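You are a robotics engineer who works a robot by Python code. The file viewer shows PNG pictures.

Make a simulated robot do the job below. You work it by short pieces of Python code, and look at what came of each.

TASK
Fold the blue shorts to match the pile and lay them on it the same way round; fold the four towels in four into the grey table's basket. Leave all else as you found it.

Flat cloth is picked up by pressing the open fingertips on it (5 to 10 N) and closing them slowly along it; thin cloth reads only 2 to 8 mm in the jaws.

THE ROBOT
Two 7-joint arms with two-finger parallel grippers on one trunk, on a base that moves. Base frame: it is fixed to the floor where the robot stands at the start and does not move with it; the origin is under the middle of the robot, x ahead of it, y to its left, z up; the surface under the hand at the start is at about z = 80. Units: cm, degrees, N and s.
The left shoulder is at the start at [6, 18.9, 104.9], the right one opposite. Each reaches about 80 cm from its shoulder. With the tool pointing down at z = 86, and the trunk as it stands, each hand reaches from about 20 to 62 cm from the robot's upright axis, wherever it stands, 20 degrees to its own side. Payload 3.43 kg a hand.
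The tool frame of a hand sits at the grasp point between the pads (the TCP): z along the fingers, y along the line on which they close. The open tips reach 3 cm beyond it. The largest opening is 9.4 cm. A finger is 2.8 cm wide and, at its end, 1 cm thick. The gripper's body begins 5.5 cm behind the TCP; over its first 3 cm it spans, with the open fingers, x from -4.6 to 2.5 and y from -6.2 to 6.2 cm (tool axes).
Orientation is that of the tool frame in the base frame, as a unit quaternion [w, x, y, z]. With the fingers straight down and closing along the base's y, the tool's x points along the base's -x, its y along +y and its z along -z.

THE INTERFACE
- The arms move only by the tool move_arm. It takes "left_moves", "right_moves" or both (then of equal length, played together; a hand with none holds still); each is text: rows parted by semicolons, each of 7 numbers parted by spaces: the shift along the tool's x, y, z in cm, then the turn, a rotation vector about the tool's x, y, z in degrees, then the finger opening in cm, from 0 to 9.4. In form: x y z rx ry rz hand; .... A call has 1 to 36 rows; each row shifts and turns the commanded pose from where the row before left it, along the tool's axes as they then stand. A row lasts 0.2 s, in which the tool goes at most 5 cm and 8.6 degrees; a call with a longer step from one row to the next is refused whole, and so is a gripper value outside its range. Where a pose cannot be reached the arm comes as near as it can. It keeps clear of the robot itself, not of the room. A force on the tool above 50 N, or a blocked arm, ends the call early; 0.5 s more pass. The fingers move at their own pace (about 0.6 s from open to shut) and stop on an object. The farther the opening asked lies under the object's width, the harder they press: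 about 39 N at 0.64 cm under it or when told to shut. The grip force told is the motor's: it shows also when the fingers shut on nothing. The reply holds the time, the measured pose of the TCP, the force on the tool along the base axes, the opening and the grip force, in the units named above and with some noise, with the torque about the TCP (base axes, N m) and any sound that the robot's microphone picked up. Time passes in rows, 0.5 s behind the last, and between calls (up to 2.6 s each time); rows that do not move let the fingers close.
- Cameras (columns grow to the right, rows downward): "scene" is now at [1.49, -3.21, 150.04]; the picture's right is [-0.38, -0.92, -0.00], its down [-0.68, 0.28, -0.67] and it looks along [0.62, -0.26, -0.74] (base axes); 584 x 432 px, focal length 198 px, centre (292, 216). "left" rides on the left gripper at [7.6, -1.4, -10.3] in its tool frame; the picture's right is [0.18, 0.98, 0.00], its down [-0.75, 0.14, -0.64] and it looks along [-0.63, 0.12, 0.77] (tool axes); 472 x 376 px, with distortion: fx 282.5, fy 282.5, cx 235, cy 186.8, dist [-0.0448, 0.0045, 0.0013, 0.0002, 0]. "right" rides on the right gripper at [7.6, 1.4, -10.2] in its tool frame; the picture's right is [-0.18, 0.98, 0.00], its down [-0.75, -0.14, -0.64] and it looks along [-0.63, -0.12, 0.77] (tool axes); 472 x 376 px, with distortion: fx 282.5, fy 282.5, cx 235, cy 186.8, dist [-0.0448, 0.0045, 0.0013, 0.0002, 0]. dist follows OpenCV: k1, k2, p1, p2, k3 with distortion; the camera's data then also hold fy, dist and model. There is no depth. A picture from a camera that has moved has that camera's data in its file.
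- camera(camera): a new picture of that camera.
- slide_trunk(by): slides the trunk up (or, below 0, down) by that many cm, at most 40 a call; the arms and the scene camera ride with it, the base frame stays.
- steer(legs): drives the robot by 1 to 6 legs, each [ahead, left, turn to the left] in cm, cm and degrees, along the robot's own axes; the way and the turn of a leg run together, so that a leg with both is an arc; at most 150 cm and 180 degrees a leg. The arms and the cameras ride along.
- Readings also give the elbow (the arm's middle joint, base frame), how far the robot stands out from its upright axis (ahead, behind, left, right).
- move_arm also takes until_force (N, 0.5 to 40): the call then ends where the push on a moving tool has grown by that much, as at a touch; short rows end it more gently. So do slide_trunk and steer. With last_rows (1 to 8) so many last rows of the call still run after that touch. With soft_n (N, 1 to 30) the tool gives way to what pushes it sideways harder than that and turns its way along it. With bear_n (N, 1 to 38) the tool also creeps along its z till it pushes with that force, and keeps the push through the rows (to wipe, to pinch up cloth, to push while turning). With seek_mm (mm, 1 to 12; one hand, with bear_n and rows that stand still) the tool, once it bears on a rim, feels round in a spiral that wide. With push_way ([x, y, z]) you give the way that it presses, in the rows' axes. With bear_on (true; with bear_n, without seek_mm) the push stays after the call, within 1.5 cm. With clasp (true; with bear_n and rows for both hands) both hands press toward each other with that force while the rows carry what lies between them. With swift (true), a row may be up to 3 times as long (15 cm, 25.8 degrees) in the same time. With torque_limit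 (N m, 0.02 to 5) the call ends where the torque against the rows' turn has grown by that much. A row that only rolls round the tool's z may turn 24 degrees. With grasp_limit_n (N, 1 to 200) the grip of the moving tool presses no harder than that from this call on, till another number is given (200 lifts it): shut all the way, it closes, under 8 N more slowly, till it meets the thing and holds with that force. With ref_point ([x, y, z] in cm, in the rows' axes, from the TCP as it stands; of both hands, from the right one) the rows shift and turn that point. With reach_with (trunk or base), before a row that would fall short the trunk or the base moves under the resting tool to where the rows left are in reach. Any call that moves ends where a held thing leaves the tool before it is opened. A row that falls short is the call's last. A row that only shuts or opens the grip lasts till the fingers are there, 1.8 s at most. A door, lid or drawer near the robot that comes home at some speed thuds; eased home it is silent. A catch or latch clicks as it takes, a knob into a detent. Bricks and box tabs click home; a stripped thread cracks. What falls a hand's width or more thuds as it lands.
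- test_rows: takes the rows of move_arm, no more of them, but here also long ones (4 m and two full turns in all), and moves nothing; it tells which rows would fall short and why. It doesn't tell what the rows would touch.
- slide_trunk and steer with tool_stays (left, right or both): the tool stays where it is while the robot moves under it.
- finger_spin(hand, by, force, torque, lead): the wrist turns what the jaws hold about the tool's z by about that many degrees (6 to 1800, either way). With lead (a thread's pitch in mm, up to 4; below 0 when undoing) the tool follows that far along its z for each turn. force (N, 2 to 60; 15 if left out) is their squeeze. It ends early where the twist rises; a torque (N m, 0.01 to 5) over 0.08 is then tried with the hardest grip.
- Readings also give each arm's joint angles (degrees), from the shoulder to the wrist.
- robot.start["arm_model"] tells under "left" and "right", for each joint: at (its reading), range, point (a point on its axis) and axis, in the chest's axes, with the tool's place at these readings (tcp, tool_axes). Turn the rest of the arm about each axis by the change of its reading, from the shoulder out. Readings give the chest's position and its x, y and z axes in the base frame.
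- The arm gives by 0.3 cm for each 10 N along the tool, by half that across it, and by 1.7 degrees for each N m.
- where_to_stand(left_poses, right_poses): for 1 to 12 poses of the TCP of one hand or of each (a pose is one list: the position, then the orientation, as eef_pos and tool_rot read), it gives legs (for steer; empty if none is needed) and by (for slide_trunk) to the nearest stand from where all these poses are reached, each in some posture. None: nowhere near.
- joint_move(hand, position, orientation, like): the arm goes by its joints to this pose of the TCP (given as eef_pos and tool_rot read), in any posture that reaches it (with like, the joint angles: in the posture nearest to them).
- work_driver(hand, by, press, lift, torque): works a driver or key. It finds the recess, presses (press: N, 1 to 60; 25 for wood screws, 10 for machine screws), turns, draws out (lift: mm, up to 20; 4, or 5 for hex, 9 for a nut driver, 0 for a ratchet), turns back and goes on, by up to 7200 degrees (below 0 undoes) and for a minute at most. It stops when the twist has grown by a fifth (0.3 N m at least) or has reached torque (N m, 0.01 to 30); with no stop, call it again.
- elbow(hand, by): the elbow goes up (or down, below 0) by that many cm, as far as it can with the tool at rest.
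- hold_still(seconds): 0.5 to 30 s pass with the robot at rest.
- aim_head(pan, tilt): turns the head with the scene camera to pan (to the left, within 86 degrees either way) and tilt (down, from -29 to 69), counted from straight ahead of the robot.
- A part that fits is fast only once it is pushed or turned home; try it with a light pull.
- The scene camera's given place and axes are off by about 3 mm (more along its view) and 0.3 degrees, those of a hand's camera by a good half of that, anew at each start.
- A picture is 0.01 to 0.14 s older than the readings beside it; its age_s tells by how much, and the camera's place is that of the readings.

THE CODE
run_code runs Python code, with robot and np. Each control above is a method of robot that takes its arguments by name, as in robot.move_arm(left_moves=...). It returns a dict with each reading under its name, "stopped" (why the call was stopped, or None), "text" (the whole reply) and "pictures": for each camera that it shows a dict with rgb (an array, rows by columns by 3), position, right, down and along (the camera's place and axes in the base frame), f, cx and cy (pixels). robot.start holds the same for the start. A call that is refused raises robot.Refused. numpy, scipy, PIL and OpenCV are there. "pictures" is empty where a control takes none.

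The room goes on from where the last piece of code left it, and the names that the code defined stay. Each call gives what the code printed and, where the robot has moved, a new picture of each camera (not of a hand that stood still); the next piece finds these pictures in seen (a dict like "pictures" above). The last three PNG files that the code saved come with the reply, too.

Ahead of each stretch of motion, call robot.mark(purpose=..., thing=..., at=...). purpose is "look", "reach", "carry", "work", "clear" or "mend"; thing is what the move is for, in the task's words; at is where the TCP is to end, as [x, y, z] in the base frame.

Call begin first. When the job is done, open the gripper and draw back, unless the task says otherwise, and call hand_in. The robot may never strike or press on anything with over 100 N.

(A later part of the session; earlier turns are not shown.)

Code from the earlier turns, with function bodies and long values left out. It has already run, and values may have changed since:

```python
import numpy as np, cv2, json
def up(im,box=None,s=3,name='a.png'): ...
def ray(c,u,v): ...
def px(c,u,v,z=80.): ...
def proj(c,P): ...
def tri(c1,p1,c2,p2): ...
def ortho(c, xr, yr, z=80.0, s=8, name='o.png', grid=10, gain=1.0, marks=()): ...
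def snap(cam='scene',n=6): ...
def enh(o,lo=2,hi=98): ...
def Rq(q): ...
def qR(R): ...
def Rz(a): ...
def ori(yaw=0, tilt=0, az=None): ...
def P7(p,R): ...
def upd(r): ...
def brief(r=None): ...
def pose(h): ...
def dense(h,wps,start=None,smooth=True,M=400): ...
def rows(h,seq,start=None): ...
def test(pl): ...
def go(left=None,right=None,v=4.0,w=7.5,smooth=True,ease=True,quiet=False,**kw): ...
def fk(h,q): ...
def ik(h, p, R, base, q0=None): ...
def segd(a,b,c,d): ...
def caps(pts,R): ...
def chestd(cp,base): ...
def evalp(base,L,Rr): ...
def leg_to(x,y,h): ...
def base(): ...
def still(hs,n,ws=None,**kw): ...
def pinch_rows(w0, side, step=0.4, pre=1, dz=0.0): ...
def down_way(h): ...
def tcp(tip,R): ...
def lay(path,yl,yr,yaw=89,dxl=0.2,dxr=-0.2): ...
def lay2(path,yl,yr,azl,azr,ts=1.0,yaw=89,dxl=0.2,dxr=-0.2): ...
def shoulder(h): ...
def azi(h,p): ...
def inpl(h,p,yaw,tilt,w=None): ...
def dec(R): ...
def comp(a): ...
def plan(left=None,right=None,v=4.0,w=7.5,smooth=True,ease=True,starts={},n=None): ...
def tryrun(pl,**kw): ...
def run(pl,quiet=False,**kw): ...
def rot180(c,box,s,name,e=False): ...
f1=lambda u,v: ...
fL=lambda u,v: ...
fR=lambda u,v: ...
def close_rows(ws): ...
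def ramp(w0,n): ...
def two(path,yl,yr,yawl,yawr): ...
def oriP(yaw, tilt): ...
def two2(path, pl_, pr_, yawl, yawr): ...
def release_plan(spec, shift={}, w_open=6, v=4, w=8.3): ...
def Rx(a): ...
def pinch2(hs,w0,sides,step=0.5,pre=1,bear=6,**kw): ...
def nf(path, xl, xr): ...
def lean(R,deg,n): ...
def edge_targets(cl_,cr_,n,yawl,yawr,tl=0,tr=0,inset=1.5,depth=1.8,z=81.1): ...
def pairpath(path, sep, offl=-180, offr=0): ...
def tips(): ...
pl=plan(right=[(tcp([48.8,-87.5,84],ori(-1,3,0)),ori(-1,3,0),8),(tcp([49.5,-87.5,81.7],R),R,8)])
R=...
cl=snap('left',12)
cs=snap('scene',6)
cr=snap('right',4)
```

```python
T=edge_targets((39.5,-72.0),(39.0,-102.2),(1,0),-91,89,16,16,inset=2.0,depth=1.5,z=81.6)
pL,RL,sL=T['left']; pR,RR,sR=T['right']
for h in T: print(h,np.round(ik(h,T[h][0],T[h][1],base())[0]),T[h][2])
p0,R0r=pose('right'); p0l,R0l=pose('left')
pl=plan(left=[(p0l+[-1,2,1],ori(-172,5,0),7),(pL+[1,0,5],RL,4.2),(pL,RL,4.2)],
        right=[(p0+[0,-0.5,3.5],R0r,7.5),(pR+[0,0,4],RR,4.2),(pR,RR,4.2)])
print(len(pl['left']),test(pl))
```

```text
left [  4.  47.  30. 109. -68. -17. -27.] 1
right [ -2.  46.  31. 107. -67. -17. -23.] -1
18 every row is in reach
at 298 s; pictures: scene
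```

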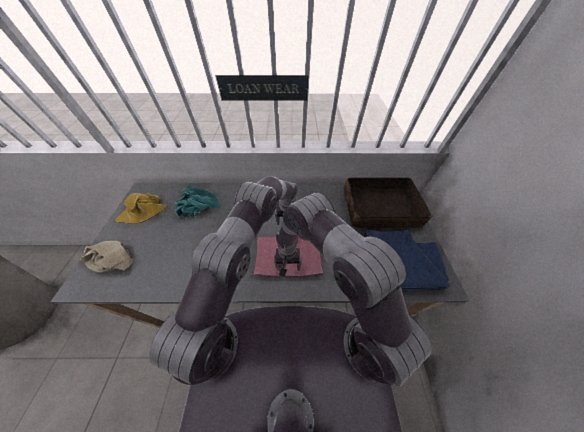

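```python
robot.mark(purpose='mend',thing='pink towel',at=[float(x) for x in pR])
run(pl)
```

```text
t 301.6 stopped: None base [4.36, -87.75, -1.7] chest z 119.71
  left [ 40.77 -73.12  84.47] z-axis [ 0.05 -0.27 -0.96] y-axis [ 1.   -0.02  0.06] F [0.6, 0.3, 0.0] w 4.28 gf 0.1 q [4.8, 24.8, 64.9, 84.4, 76.8, 16.4, -170.6]
  right [  40.27 -101.06   84.45] z-axis [ 0.05  0.28 -0.96] y-axis [-1.    0.02 -0.05] F [0.4, 0.8, 1.0] w 4.31 gf 0.1 q [-1.8, 12.9, 86.1, 65.4, 53.5, 20.2, -140.2]
  >> left joints allow a turn about the tool's z of: [30.0, -360.0]
  >> right joints allow a turn about the tool's z of: [360.0, -40.0]
at 302 s; pictures: scene, right, left
```

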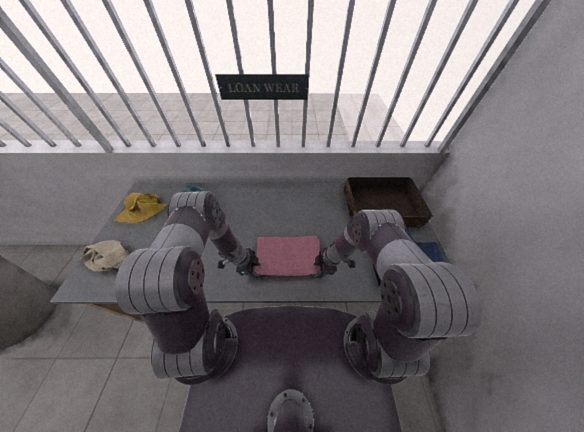

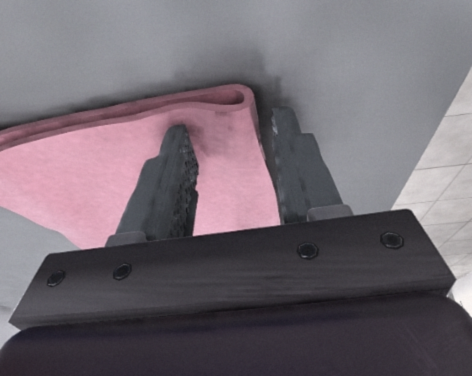

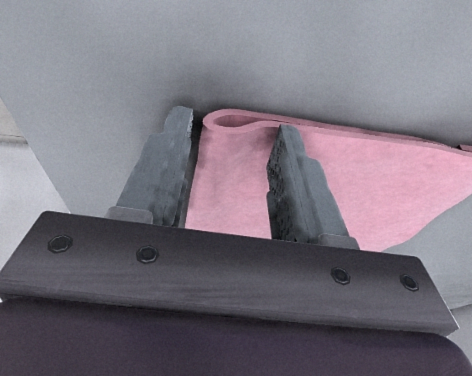

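```python
cl=snap('left',8); cr=snap('right',8)
up(cl['rgb'],(330,100,472,200),7,'a.png'); up(cr['rgb'],(0,80,150,190),7,'b.png')
print(px(cl,470,147,80.4),px(cl,460,147,80.4),px(cr,1,135,80.4))
```

```text
[ 56.09846956 -73.39325372  80.4       ] [ 55.43825621 -73.50700142  80.4       ] [  54.18477203 -102.24025703   80.4       ]
at 302 s; pictures: a.png, b.png
```

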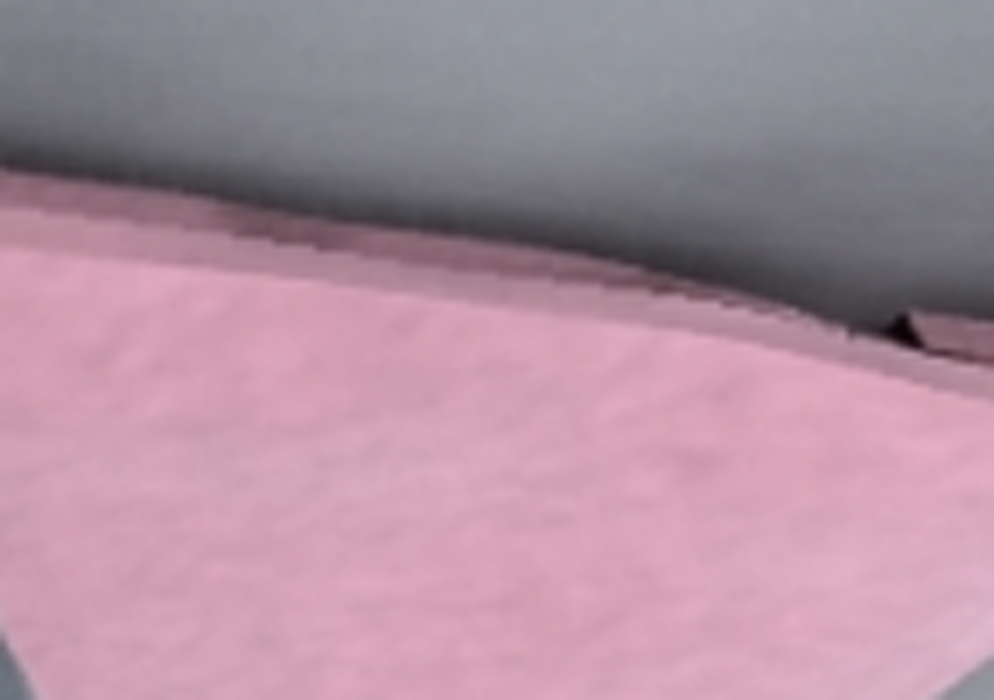

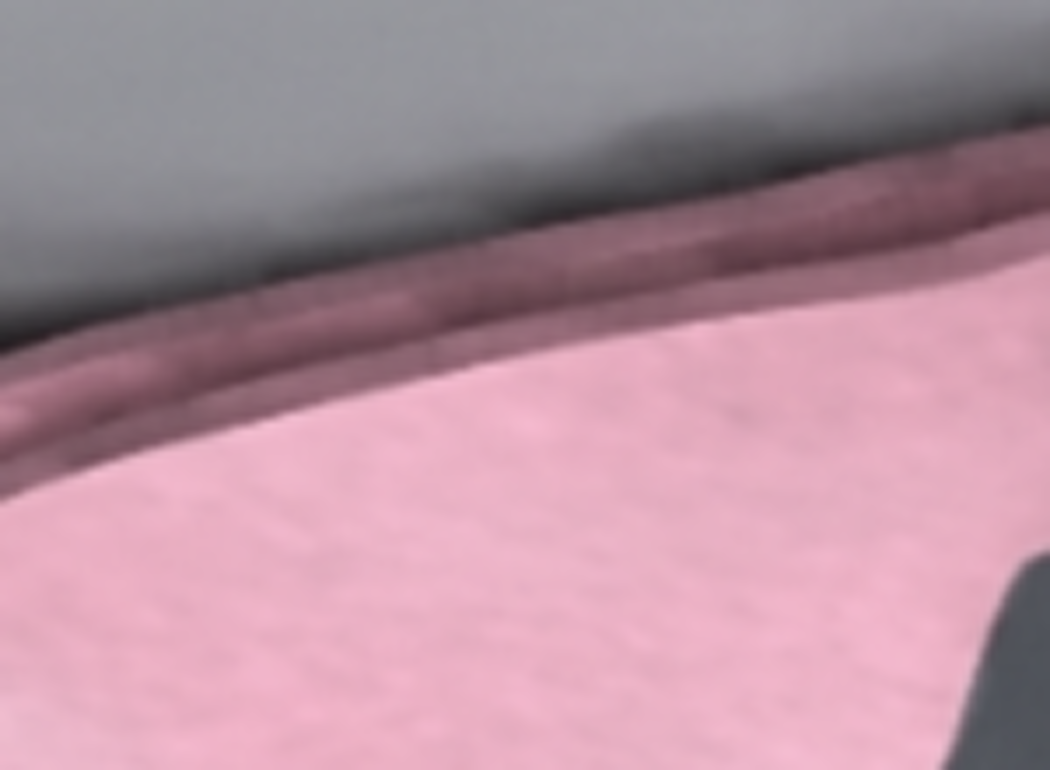

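```python
robot.mark(purpose='mend',thing='pink towel',at=[61,-101,85])
r=pinch2(['left','right'],4.2,[sL,sR],pre=5,bear=6)
tl_,tr_=tips(); print(tl_,tr_)
def arc(path,tl_,tr_,RL,RR):
    # path rows: x of the pair's middle, tip z, lean toward +x
    L=[];Rr=[]; xm=(tl_[0]+tr_[0])/2
    for x,z,t in path:
        a=lean(RL,t,(1,0)); b=lean(RR,t,(1,0))
        L.append((tcp([tl_[0]-xm+x,tl_[1],z],a),a)); Rr.append((tcp([tr_[0]-xm+x,tr_[1],z],b),b))
    return L,Rr
L,Rr=arc([(42.3,86,0),(43,94,0),(45.5,100,0),(50,99.5,0),(56,94,0),(61,87.5,2),(63.5,82.6,4)],tl_,tr_,RL,RR)
pl=plan(left=L,right=Rr,v=3.0); print(len(pl['left']),test(pl))
```

```text
t 304.4 stopped: None base [4.35, -87.75, -1.7] chest z 119.72
  left [ 42.57 -73.41  83.86] z-axis [ 0.05 -0.27 -0.96] y-axis [ 1.   -0.02  0.06] F [-0.3, 1.2, 5.8] w 0.81 gf 29.3 q [4.1, 30.0, 60.1, 82.6, 73.6, 16.6, -166.6]
  right [  41.98 -100.9    84.  ] z-axis [ 0.05  0.28 -0.96] y-axis [-1.    0.02 -0.05] F [-1.6, 0.4, 6.3] w 0.62 gf 6.5 q [-2.1, 18.1, 82.2, 62.9, 50.8, 20.8, -137.4]
  >> left joints allow a turn about the tool's z of: [40.0, -360.0]
  >> right joints allow a turn about the tool's z of: [360.0, -40.0]
[ 42.73049149 -74.23141646  80.97911169] [  42.13892899 -100.07335445   81.1205211 ]
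17 every row is in reach
at 304 s; pictures: scene, right, left
```

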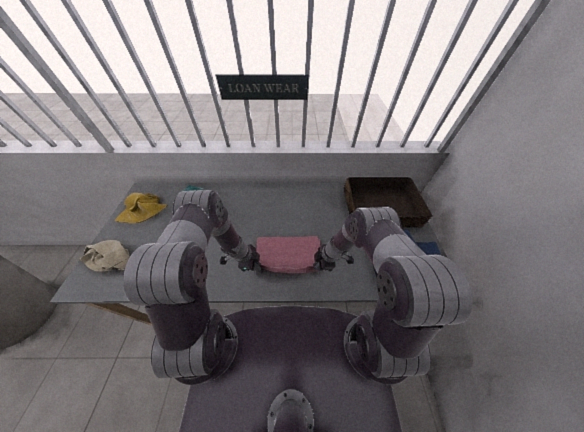

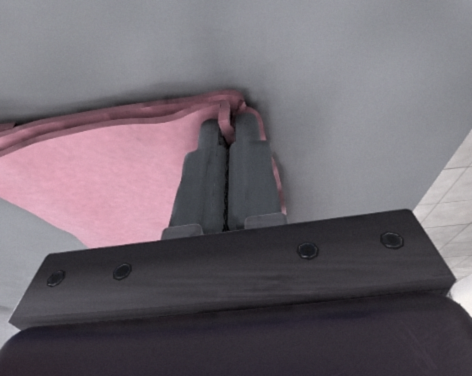

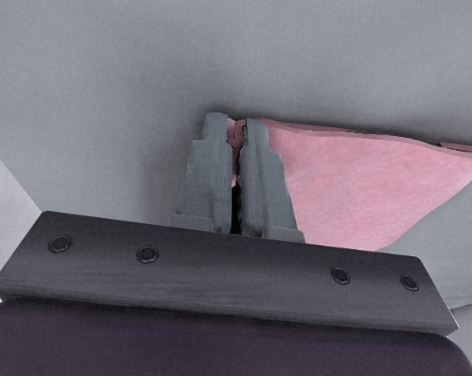

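```python
cl=snap('left',8); cr=snap('right',8)
up(cl['rgb'],(170,90,310,200),7,'a.png'); up(cr['rgb'],(160,70,310,200),7,'b.png')
r=robot.camera(camera='right'); print([ (k,r[k]) for k in r if 'grip' in k or 'finger' in k])
```

```text
[]
at 304 s; pictures: a.png, b.png
```

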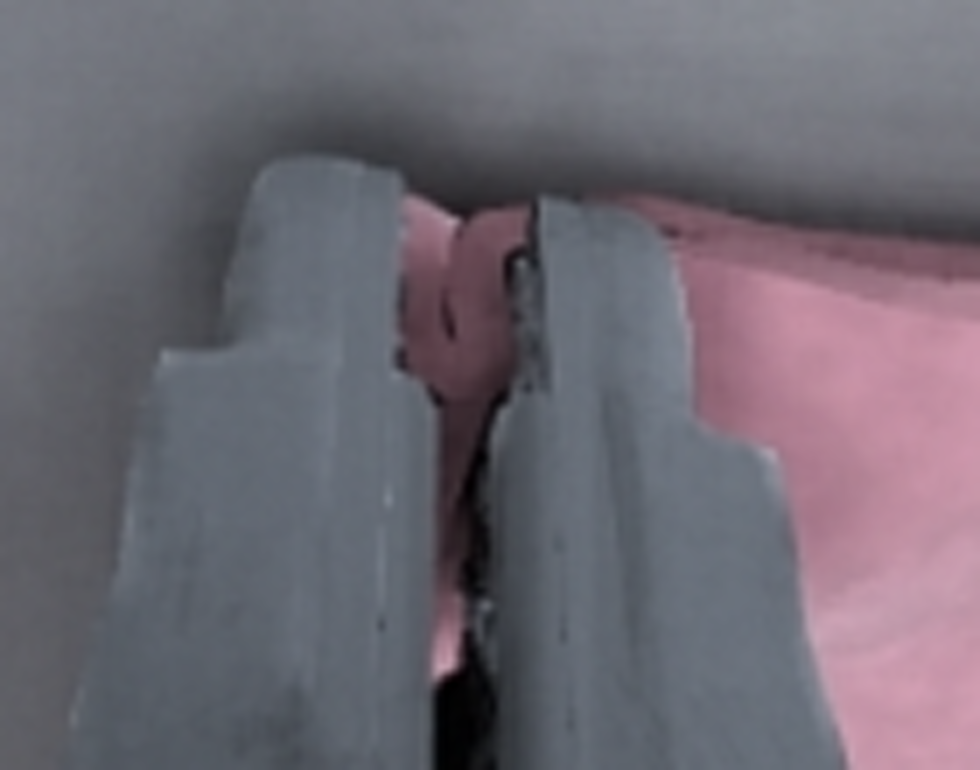

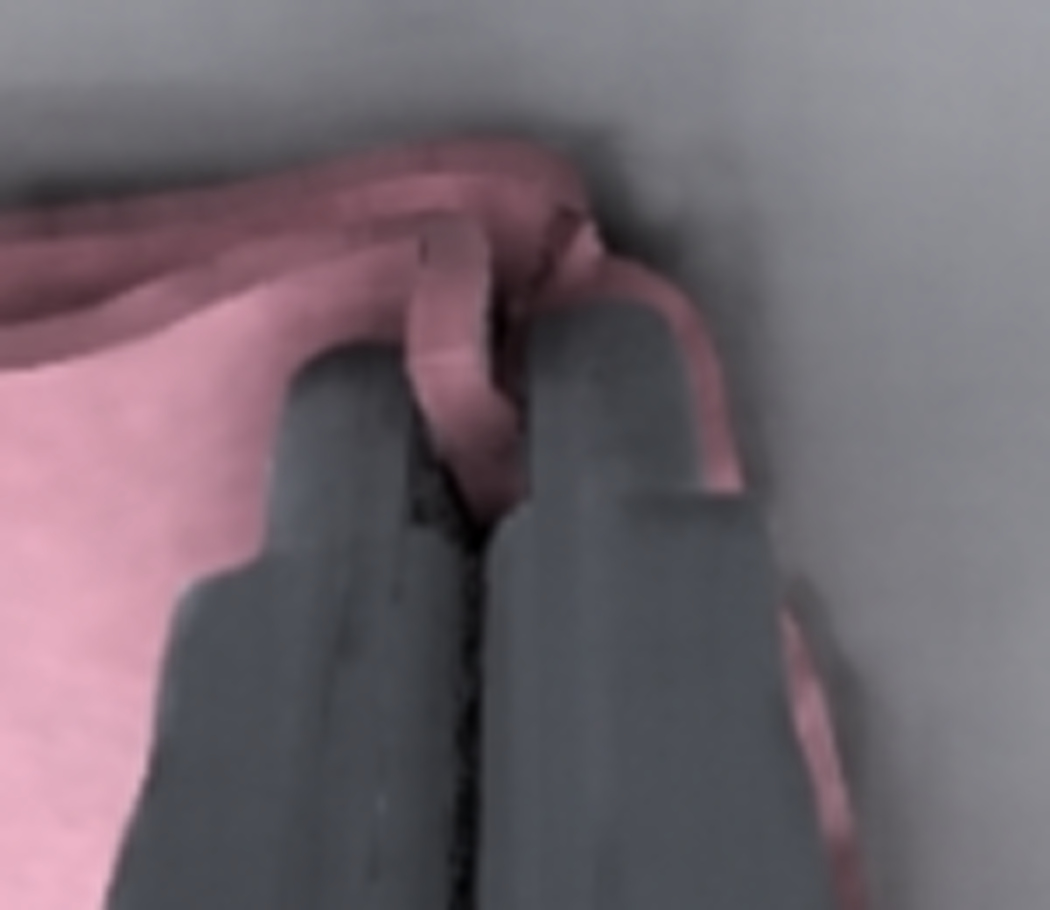

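```python
L,Rr=arc([(42.3,87,0),(41,97,0),(40.5,105.5,0)],tl_,tr_,RL,RR)
pl=plan(left=L,right=Rr,v=3.5)
tryrun(pl)
cs=snap('scene',4); up(cs['rgb'],(200,170,380,320),5,'a.png')
```

```text
t 306.8 stopped: None base [4.35, -87.75, -1.7] chest z 120.06
  left [ 40.95 -73.29 108.25] z-axis [ 0.04 -0.28 -0.96] y-axis [ 1.   -0.02  0.05] F [0.8, 0.5, -0.5] w 0.71 gf 25.2 q [4.6, 2.2, 25.6, 117.8, 28.2, 36.3, -117.6]
  right [  40.26 -100.92  108.27] z-axis [ 0.05  0.28 -0.96] y-axis [-1.    0.02 -0.05] F [0.1, 0.7, 0.2] w 0.62 gf 5.3 q [-2.3, -15.5, 54.4, 98.4, 24.2, 42.0, -106.6]
  >> left joints allow a turn about the tool's z of: [60.0, -290.0]
  >> right joints allow a turn about the tool's z of: [280.0, -60.0]
at 307 s; pictures: scene, right, left, a.png
```

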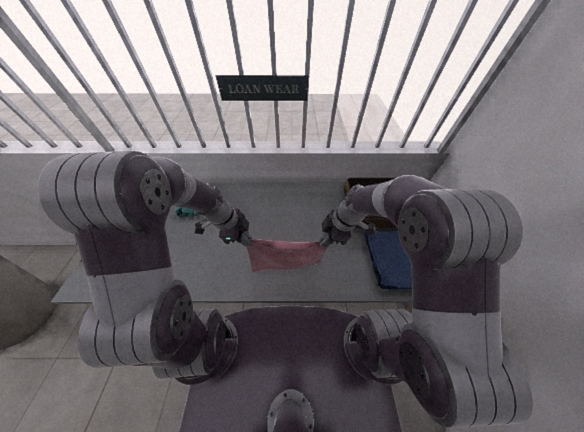

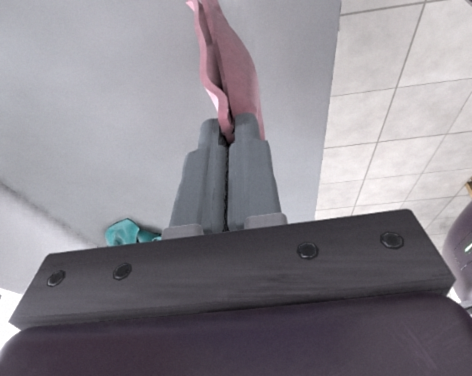

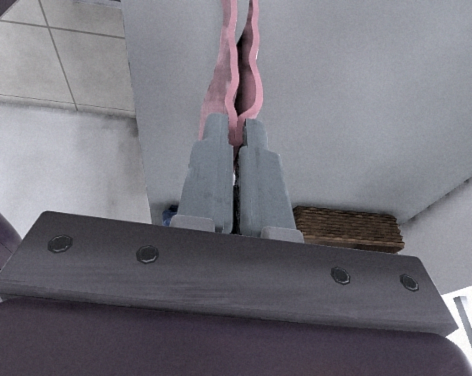

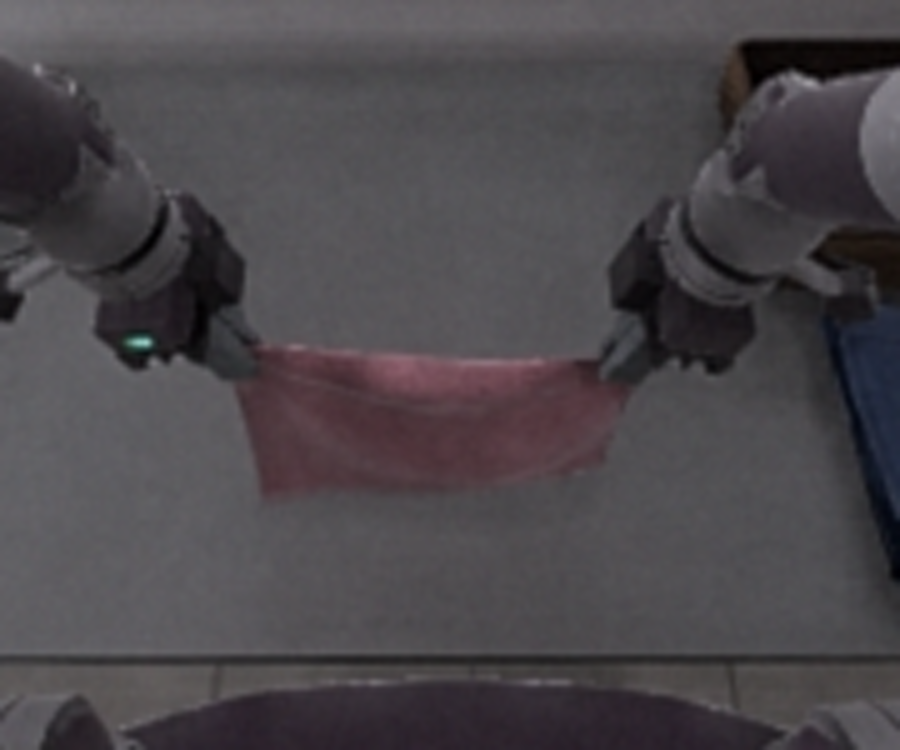

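```python
for u,v in [(252.4,269.6),(321,262.6),(290,268)]:
    print([np.round(px(cs,u,v,z),1) for z in (80.2,83,86)])
cr=snap('right',4); print([np.round(px(cr,186,2,z),1) for z in (80.2,83,86,90)])
up(enh(cs['rgb'][225:285,235:340]),None,9,'a.png')
```

```text
[array([ 41.9, -71.1,  80.2]), array([ 40.8, -71.7,  83. ]), array([ 39.5, -72.3,  86. ])]
[array([  44.5, -102.2,   80.2]), array([  43.2, -101.7,   83. ]), array([  41.8, -101.2,   86. ])]
[array([ 42.2, -87.9,  80.2]), array([ 41. , -87.9,  83. ]), array([ 39.8, -87.9,  86. ])]
[array([ 46.5, -97.6,  80.2]), array([ 45.8, -98.6,  83. ]), array([ 45.1, -99.7,  86. ]), array([  44.2, -101.2,   90. ])]
at 310 s; pictures: a.png
```

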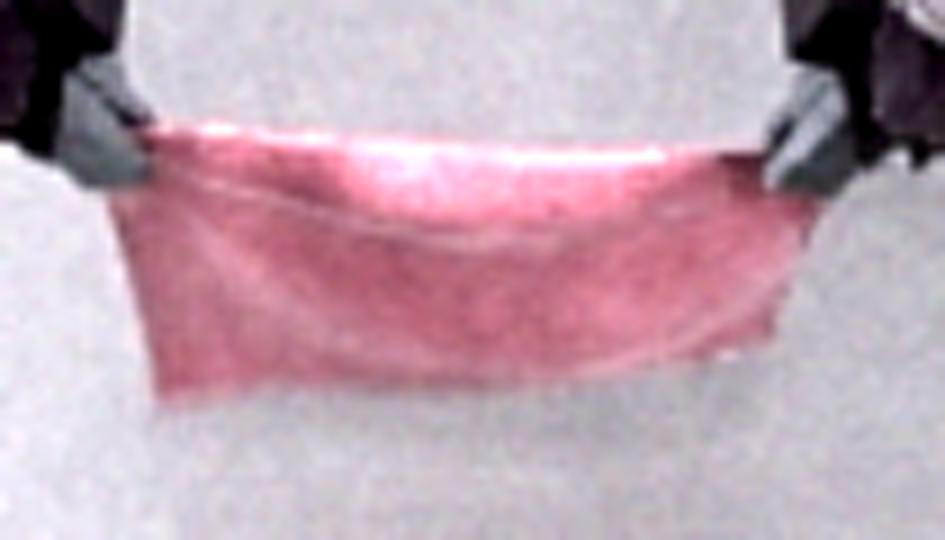

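```python
L,Rr=arc([(43.5,103.7,0),(48.5,101,2),(53,97,5),(61.5,89.8,12),(69.5,82.4,20)],tl_,tr_,RL,RR)
pl=plan(left=L,right=Rr,v=3.5)
tryrun(pl)
cs=snap('scene',4); ortho(cs,(35,80),(-110,-65),80.8,18,'o.png',grid=5,gain=1.4)
```

```text
t 312.8 stopped: None base [4.35, -87.75, -1.7] chest z 120.1
  left [ 68.66 -73.4   85.09] z-axis [ 0.37 -0.28 -0.89] y-axis [ 0.92 -0.01  0.39] F [0.9, -0.4, 0.2] w 0.47 gf 39.1 q [3.3, 67.1, 24.5, 49.8, 47.3, 23.2, -137.1]
  right [  68.04 -100.97   85.15] z-axis [ 0.38  0.27 -0.88] y-axis [-0.92  0.02 -0.39] F [0.6, 1.1, 0.3] w 0.59 gf 4.5 q [-2.0, 63.5, 37.4, 35.8, 39.5, 24.8, -125.4]
  >> left joints allow a turn about the tool's z of: [50.0, -310.0]
  >> right joints allow a turn about the tool's z of: [310.0, -60.0]
at 313 s; pictures: scene, right, left, o.png
```

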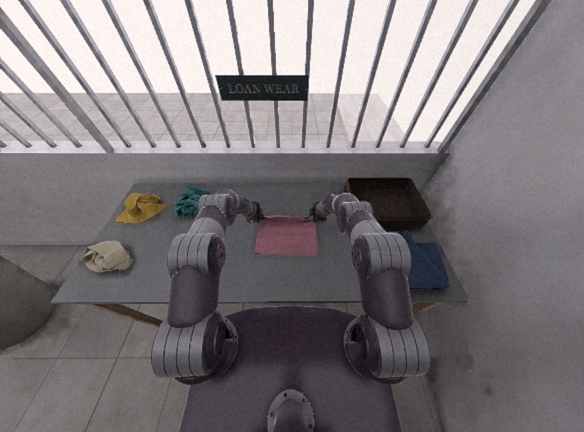

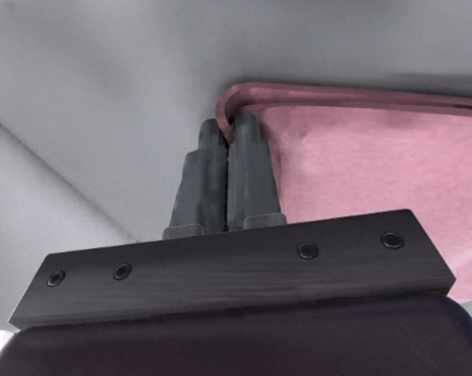

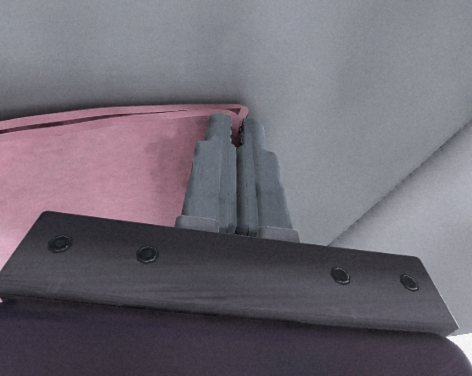

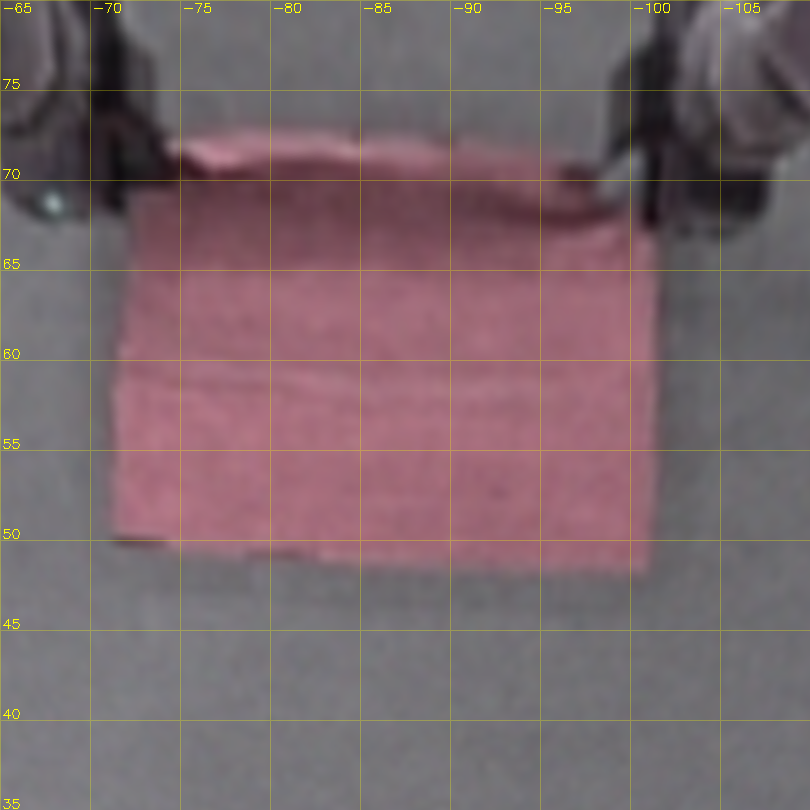

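```python
T=edge_targets((49.9,-71.5),(48.2,-101.2),(1,0),-93,87,16,16,inset=1.8,depth=1.6,z=81.3)
pL,RL,sL=T['left']; pR,RR,sR=T['right']
robot.mark(purpose='mend',thing='pink towel',at=[float(x) for x in pR+[0,0,3]])
a,Ra=pose('left'); b,Rb=pose('right')
pl=release_plan({'left':[(a+[-1,1.5,4],Ra,4.2),(pL+[3,0,5],RL,4.2),(pL+[0,0,3],RL,4.2)],
                 'right':[(b+[-1,-1.5,4],Rb,4.2),(pR+[3,0,5],RR,4.2),(pR+[0,0,3],RR,4.2)]},w_open=4.2,shift={'left':[0.3,0.3,0.8],'right':[0.3,-0.3,0.8]})
tryrun(pl)
cs=snap('scene',4); ortho(cs,(35,80),(-110,-65),80.8,18,'o.png',grid=5,gain=1.4)
```

```text
t 315.5 stopped: None base [4.36, -87.75, -1.7] chest z 120.1
  left [ 51.28 -72.49  87.1 ] z-axis [ 0.04 -0.28 -0.96] y-axis [ 1.   -0.05  0.06] F [0.8, 0.2, 0.1] w 4.19 gf 0.2 q [4.9, 41.8, 38.9, 79.0, 42.0, 24.5, -135.9]
  right [  49.77 -100.3    87.07] z-axis [ 0.07  0.28 -0.96] y-axis [-1.    0.05 -0.05] F [0.5, 0.4, 0.7] w 4.19 gf 0.1 q [-2.9, 31.7, 58.3, 65.9, 40.7, 25.0, -123.4]
  >> left joints allow a turn about the tool's z of: [40.0, -320.0]
  >> right joints allow a turn about the tool's z of: [320.0, -60.0]
at 316 s; pictures: scene, right, left, o.png
```

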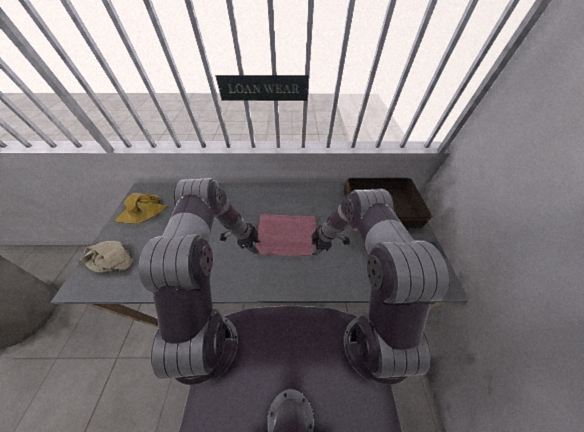

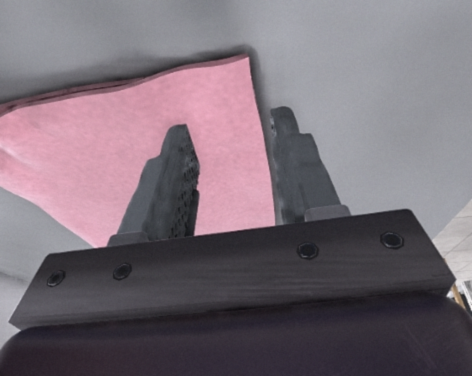

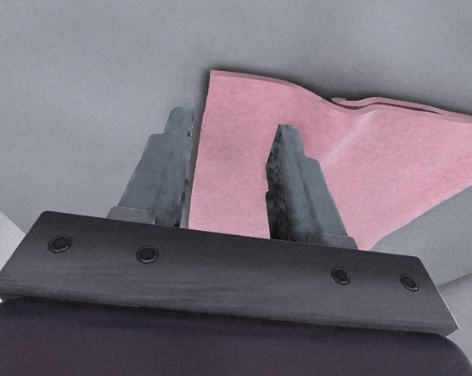

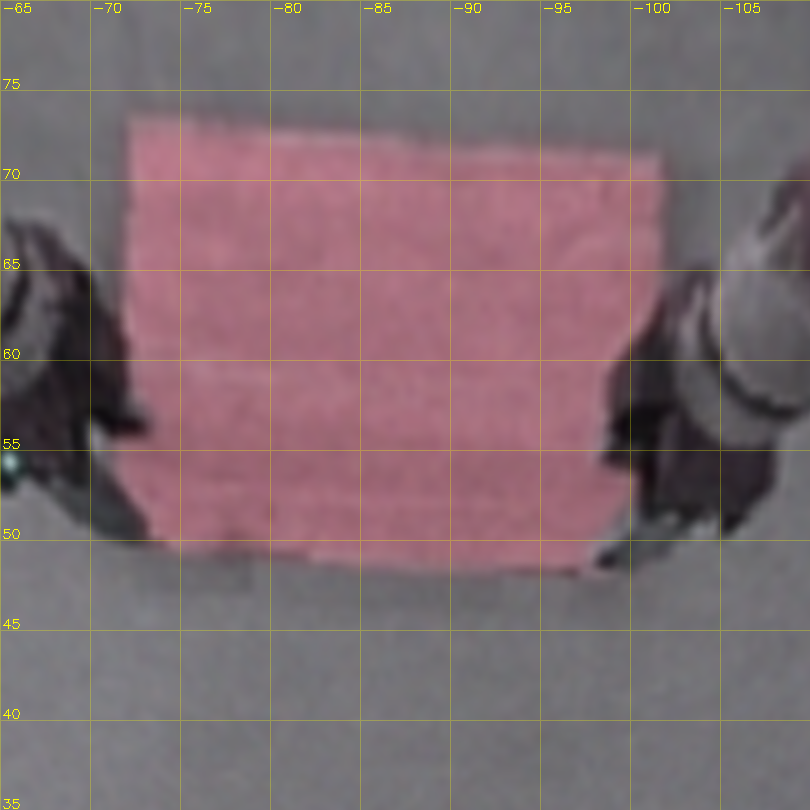

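```python
cl=seen['left']; cr=seen['right']
cL=px(cl,210,70,80.5); cR=px(cr,249,57,80.5); print(cL,cR,px(cl,333,99,80.5))
T=edge_targets(cL,cR,(1,0),-93,87,16,16,inset=1.7,depth=1.5,z=81.2)
pL,RL,sL=T['left']; pR,RR,sR=T['right']; print(pL,pR)
robot.mark(purpose='mend',thing='pink towel',at=[float(x) for x in pR])
if tryrun(plan(left=[(pL,RL,4.2)],right=[(pR,RR,4.2)]),quiet=True):
    r=pinch2(['left','right'],4.2,[sL,sR],pre=5,bear=7)
tl_,tr_=tips(); print(tl_,tr_)
```

```text
[ 49.95396679 -71.75805198  80.5       ] [  48.60286032 -101.61536789   80.5       ] [ 57.69507777 -72.83150486  80.5       ]
[ 51.26808119 -72.69152093  84.0801419 ] [  49.98413629 -100.80387103   84.07952402]
t 319.1 stopped: None base [4.35, -87.75, -1.7] chest z 120.12
  left [ 53.07 -73.    83.81] z-axis [ 0.04 -0.28 -0.96] y-axis [ 1.   -0.05  0.05] F [-0.8, 1.5, 5.5] w 0.4 gf 39.1 q [4.2, 52.7, 32.5, 74.4, 41.9, 24.8, -135.0]
  right [  51.77 -100.73   83.76] z-axis [ 0.06  0.27 -0.96] y-axis [-1.    0.05 -0.05] F [-1.5, 0.3, 6.4] w 0.59 gf 5.7 q [-2.4, 42.5, 54.2, 58.4, 38.3, 26.0, -121.4]
  >> left joints allow a turn about the tool's z of: [40.0, -310.0]
  >> right joints allow a turn about the tool's z of: [310.0, -60.0]
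[ 53.17880128 -73.83543559  80.93072758] [ 51.95744276 -99.91065401  80.88014977]
at 319 s; pictures: scene, right, left
```

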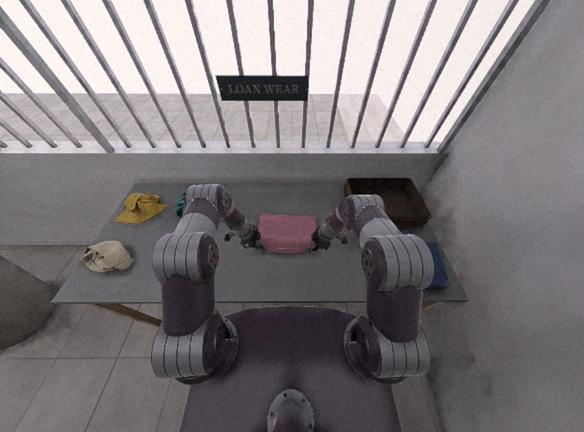

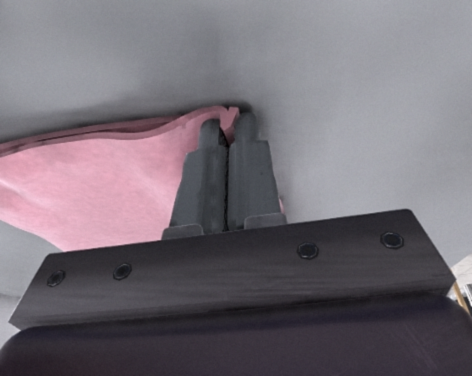

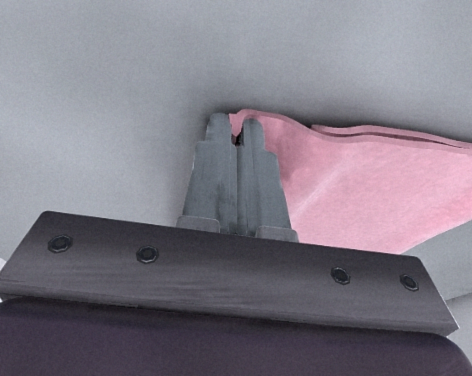

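```python
robot.mark(purpose='mend',thing='pink towel',at=[62,-100.7,101])
L,Rr=arc([(54,87.5,0),(58,94,4),(63,98,10)],tl_,tr_,RL,RR)
tryrun(plan(left=L,right=Rr,v=3.5))
cs=snap('scene',6); ortho(cs,(35,80),(-110,-65),80.5,18,'o.png',grid=5,gain=1.4)
```

```text
t 321.0 stopped: None base [4.35, -87.75, -1.7] chest z 120.14
  left [ 63.1  -72.95 100.59] z-axis [ 0.2  -0.28 -0.94] y-axis [ 0.97 -0.05  0.22] F [1.0, 0.4, -0.4] w 0.4 gf 39.4 q [3.8, 42.0, 19.4, 73.0, 28.0, 37.6, -118.0]
  right [  61.71 -100.7   100.6 ] z-axis [ 0.23  0.27 -0.93] y-axis [-0.97  0.05 -0.22] F [0.4, 0.8, 0.3] w 0.56 gf 4.3 q [-2.3, 31.5, 40.5, 59.7, 26.6, 37.2, -108.1]
  >> left joints allow a turn about the tool's z of: [50.0, -290.0]
  >> right joints allow a turn about the tool's z of: [280.0, -70.0]
at 321 s; pictures: scene, right, left, o.png
```

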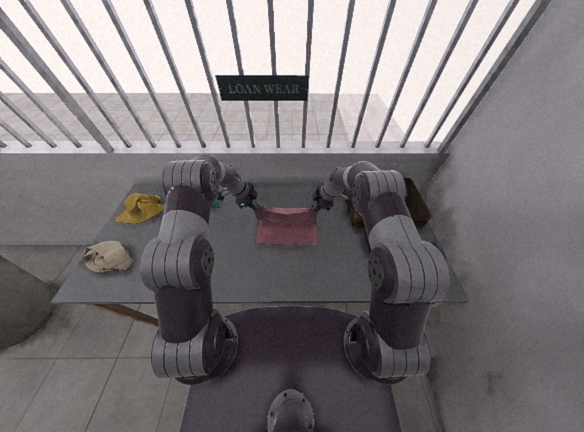

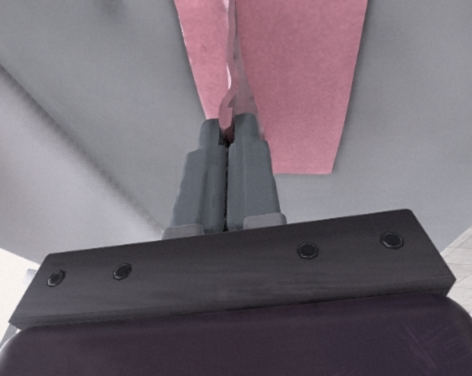

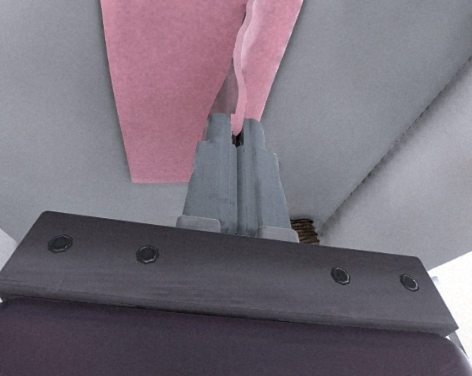

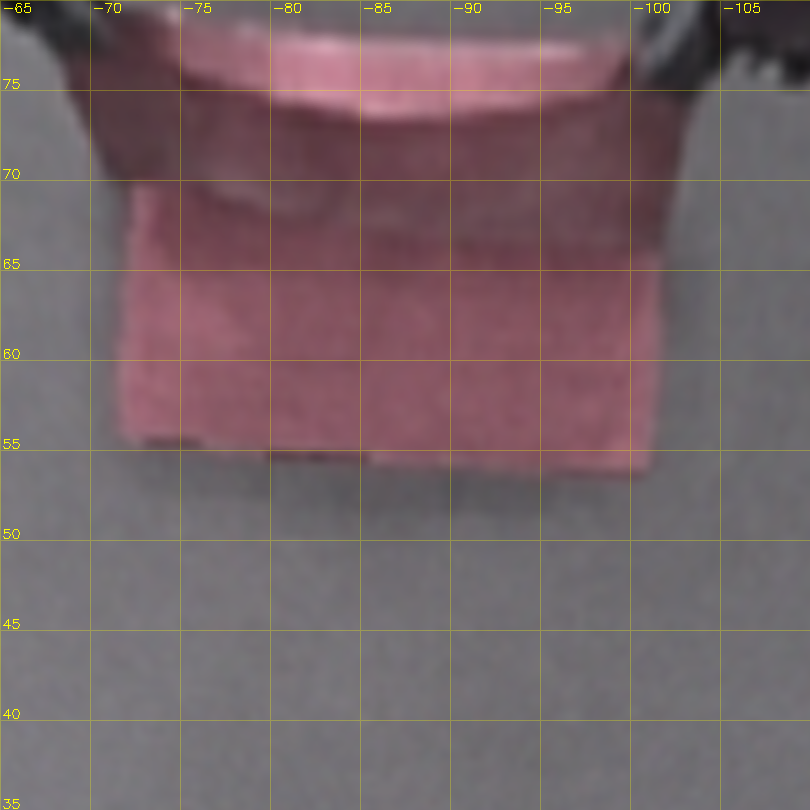

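```python
robot.mark(purpose='work',thing='pink towel',at=[57,-100.5,85])
r=upd(robot.steer(legs=[leg_to(14.3,-87.75,-1.7)])); brief(); print(tips())
# pinch pair relative to the lower corners
tl2=np.array([55.4+3.1,-73.6,81]); tr2=np.array([53.7+3.3,-99.6,81])
L,Rr=arc([(74.8,100.3,14),(69,97.6,8),(62.5,91,2),(57.9,82.2,0)],tl2,tr2,RL,RR)
pl=plan(left=L,right=Rr,v=3.2); tryrun(pl)
cs=snap('scene',6); ortho(cs,(35,80),(-110,-65),80.8,18,'o.png',grid=5,gain=1.4)
```

```text
t 323.1 stopped: None base [14.13, -87.83, -1.7] chest z 120.13
  left [ 72.87 -72.92 100.59] z-axis [ 0.2  -0.28 -0.94] y-axis [ 0.97 -0.05  0.22] F [0.8, -0.3, 0.2] w 0.4 gf 39.1 q [3.8, 41.9, 19.5, 73.2, 28.0, 37.5, -118.1]
  right [  71.52 -100.65  100.6 ] z-axis [ 0.23  0.27 -0.93] y-axis [-0.97  0.05 -0.22] F [0.5, 0.9, 0.4] w 0.56 gf 4.3 q [-2.3, 31.3, 40.6, 59.9, 26.6, 37.1, -108.2]
[array([ 73.45916176, -73.75892163,  97.77058536]), array([ 72.20773482, -99.83445053,  97.79609204])]
t 325.6 stopped: None base [14.13, -87.82, -1.7] chest z 120.16
  left [ 58.6  -72.73  85.15] z-axis [ 0.04 -0.28 -0.96] y-axis [ 1.   -0.05  0.06] F [1.0, 0.6, 2.6] w 0.4 gf 39.6 q [4.8, 40.4, 45.0, 79.2, 50.8, 21.1, -145.4]
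  right [  57.01 -100.37   85.05] z-axis [ 0.06  0.27 -0.96] y-axis [-1.    0.05 -0.05] F [0.6, 0.7, 1.0] w 0.56 gf 4.3 q [-2.9, 29.7, 65.7, 64.5, 46.1, 22.2, -129.5]
  >> left joints allow a turn about the tool's z of: [50.0, -330.0]
  >> right joints allow a turn about the tool's z of: [340.0, -60.0]
at 326 s; pictures: scene, right, left, o.png
```

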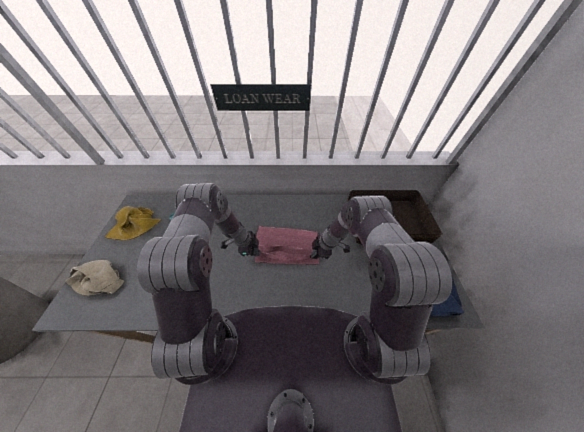

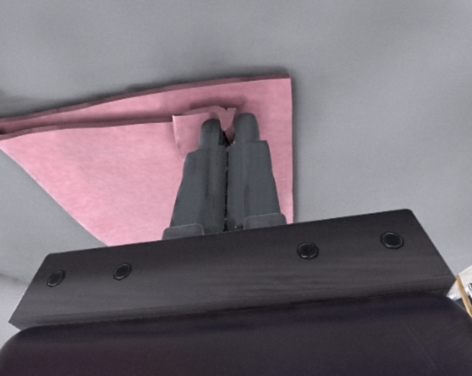

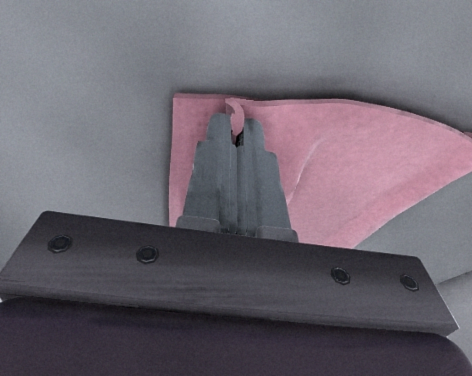

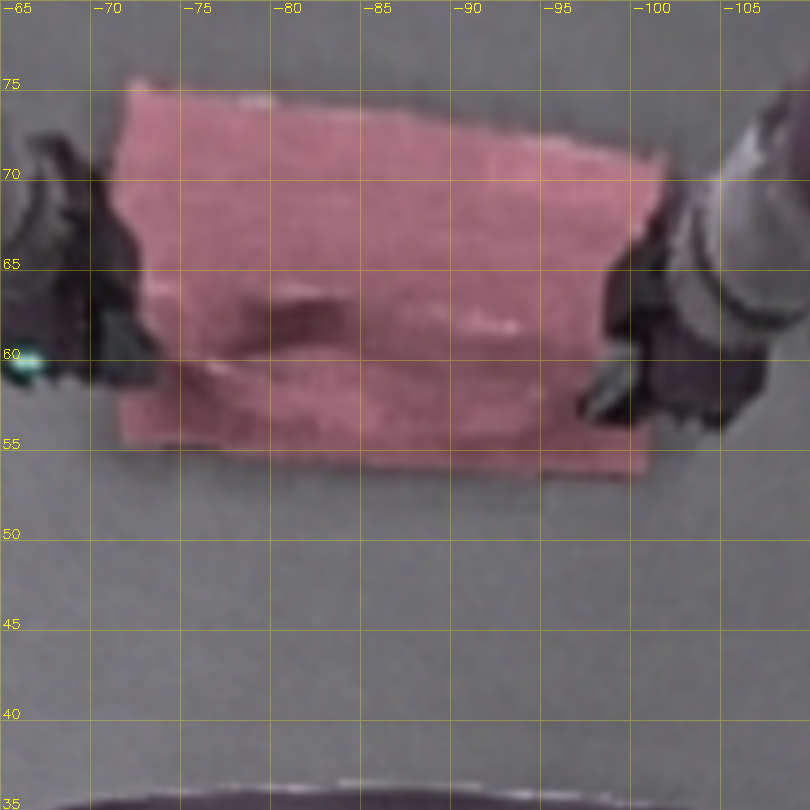

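```python
robot.mark(purpose='mend',thing='pink towel',at=[74,-100.5,105])
L,Rr=arc([(59,88,0),(65,96.5,6),(75.5,102,16)],tl2,tr2,RL,RR)
pl=plan(left=L,right=Rr,v=4); tryrun(pl)
cs=snap('scene',6); ortho(cs,(45,90),(-110,-65),80.5,18,'o.png',grid=5,gain=1.4)
```

```text
t 327.7 stopped: None base [14.12, -87.83, -1.7] chest z 120.15
  left [ 75.47 -72.76 104.54] z-axis [ 0.29 -0.28 -0.92] y-axis [ 0.95 -0.05  0.32] F [1.1, -0.2, -0.1] w 0.4 gf 38.9 q [3.9, 38.9, 20.1, 69.8, 28.1, 37.7, -118.4]
  right [  73.65 -100.45  104.79] z-axis [ 0.33  0.27 -0.91] y-axis [-0.94  0.05 -0.33] F [0.6, 1.1, 0.2] w 0.56 gf 3.9 q [-2.6, 27.7, 40.1, 59.2, 27.1, 35.9, -108.6]
  >> left joints allow a turn about the tool's z of: [50.0, -290.0]
  >> right joints allow a turn about the tool's z of: [280.0, -70.0]
at 328 s; pictures: scene, right, left, o.png
```

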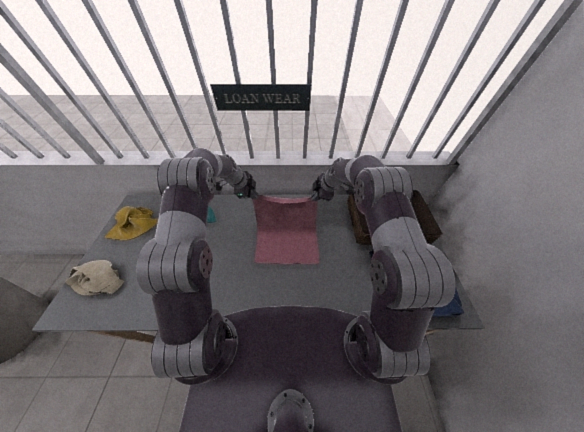

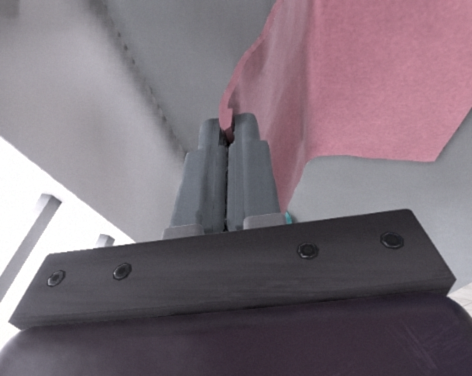

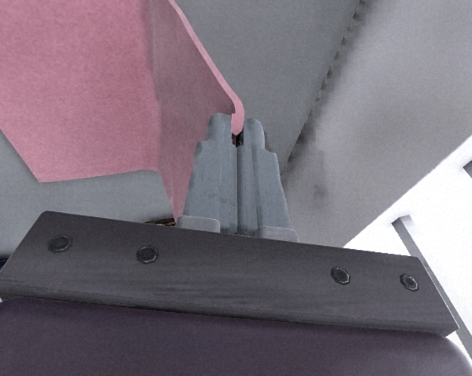

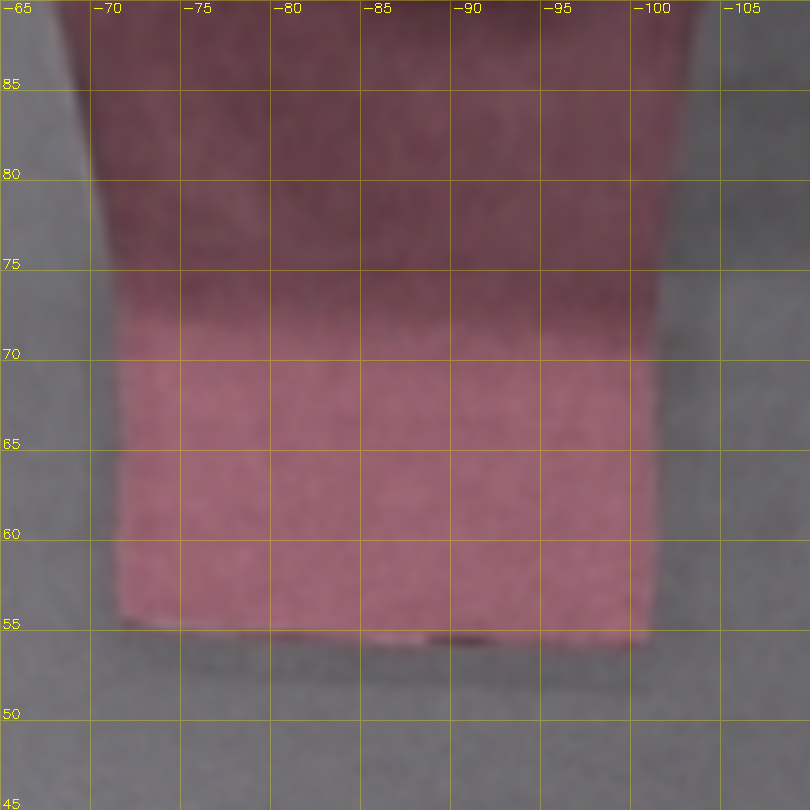

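```python
robot.mark(purpose='work',thing='pink towel',at=[57.4,-100.5,85])
tl2=np.array([55.5+2.8,-73.5,81]); tr2=np.array([54.3+3.1,-99.5,81])
L,Rr=arc([(79.5,99.5,20),(80.3,96.3,20)],tl2,tr2,RL,RR)
p1=plan(left=L,right=Rr,v=3)
st={h:(p1[h][-1][0],p1[h][-1][1]) for h in p1}
L,Rr=arc([(74,96,14),(67,92.3,7),(61,86.5,2),(57.8,82.3,0)],tl2,tr2,RL,RR)
p2=plan(left=L,right=Rr,v=3.2,starts=st)
pl={h:p1[h]+[p1[h][-1]]+p2[h] for h in p1}; tryrun(pl)
cs=snap('scene',6); ortho(cs,(45,90),(-110,-65),80.8,18,'o.png',grid=5,gain=1.4)
```

```text
t 331.6 stopped: None base [14.12, -87.83, -1.7] chest z 120.13
  left [ 58.19 -72.73  85.16] z-axis [ 0.04 -0.27 -0.96] y-axis [ 1.   -0.05  0.05] F [0.9, 0.9, 0.6] w 0.4 gf 39.1 q [4.7, 40.9, 43.2, 81.5, 52.0, 20.4, -146.4]
  right [  57.2  -100.29   85.14] z-axis [ 0.07  0.27 -0.96] y-axis [-1.    0.06 -0.06] F [0.6, 0.5, 0.6] w 0.56 gf 4.1 q [-3.1, 29.2, 66.3, 63.8, 45.9, 22.2, -128.9]
  >> left joints allow a turn about the tool's z of: [50.0, -340.0]
  >> right joints allow a turn about the tool's z of: [340.0, -60.0]
at 332 s; pictures: scene, right, left, o.png
```

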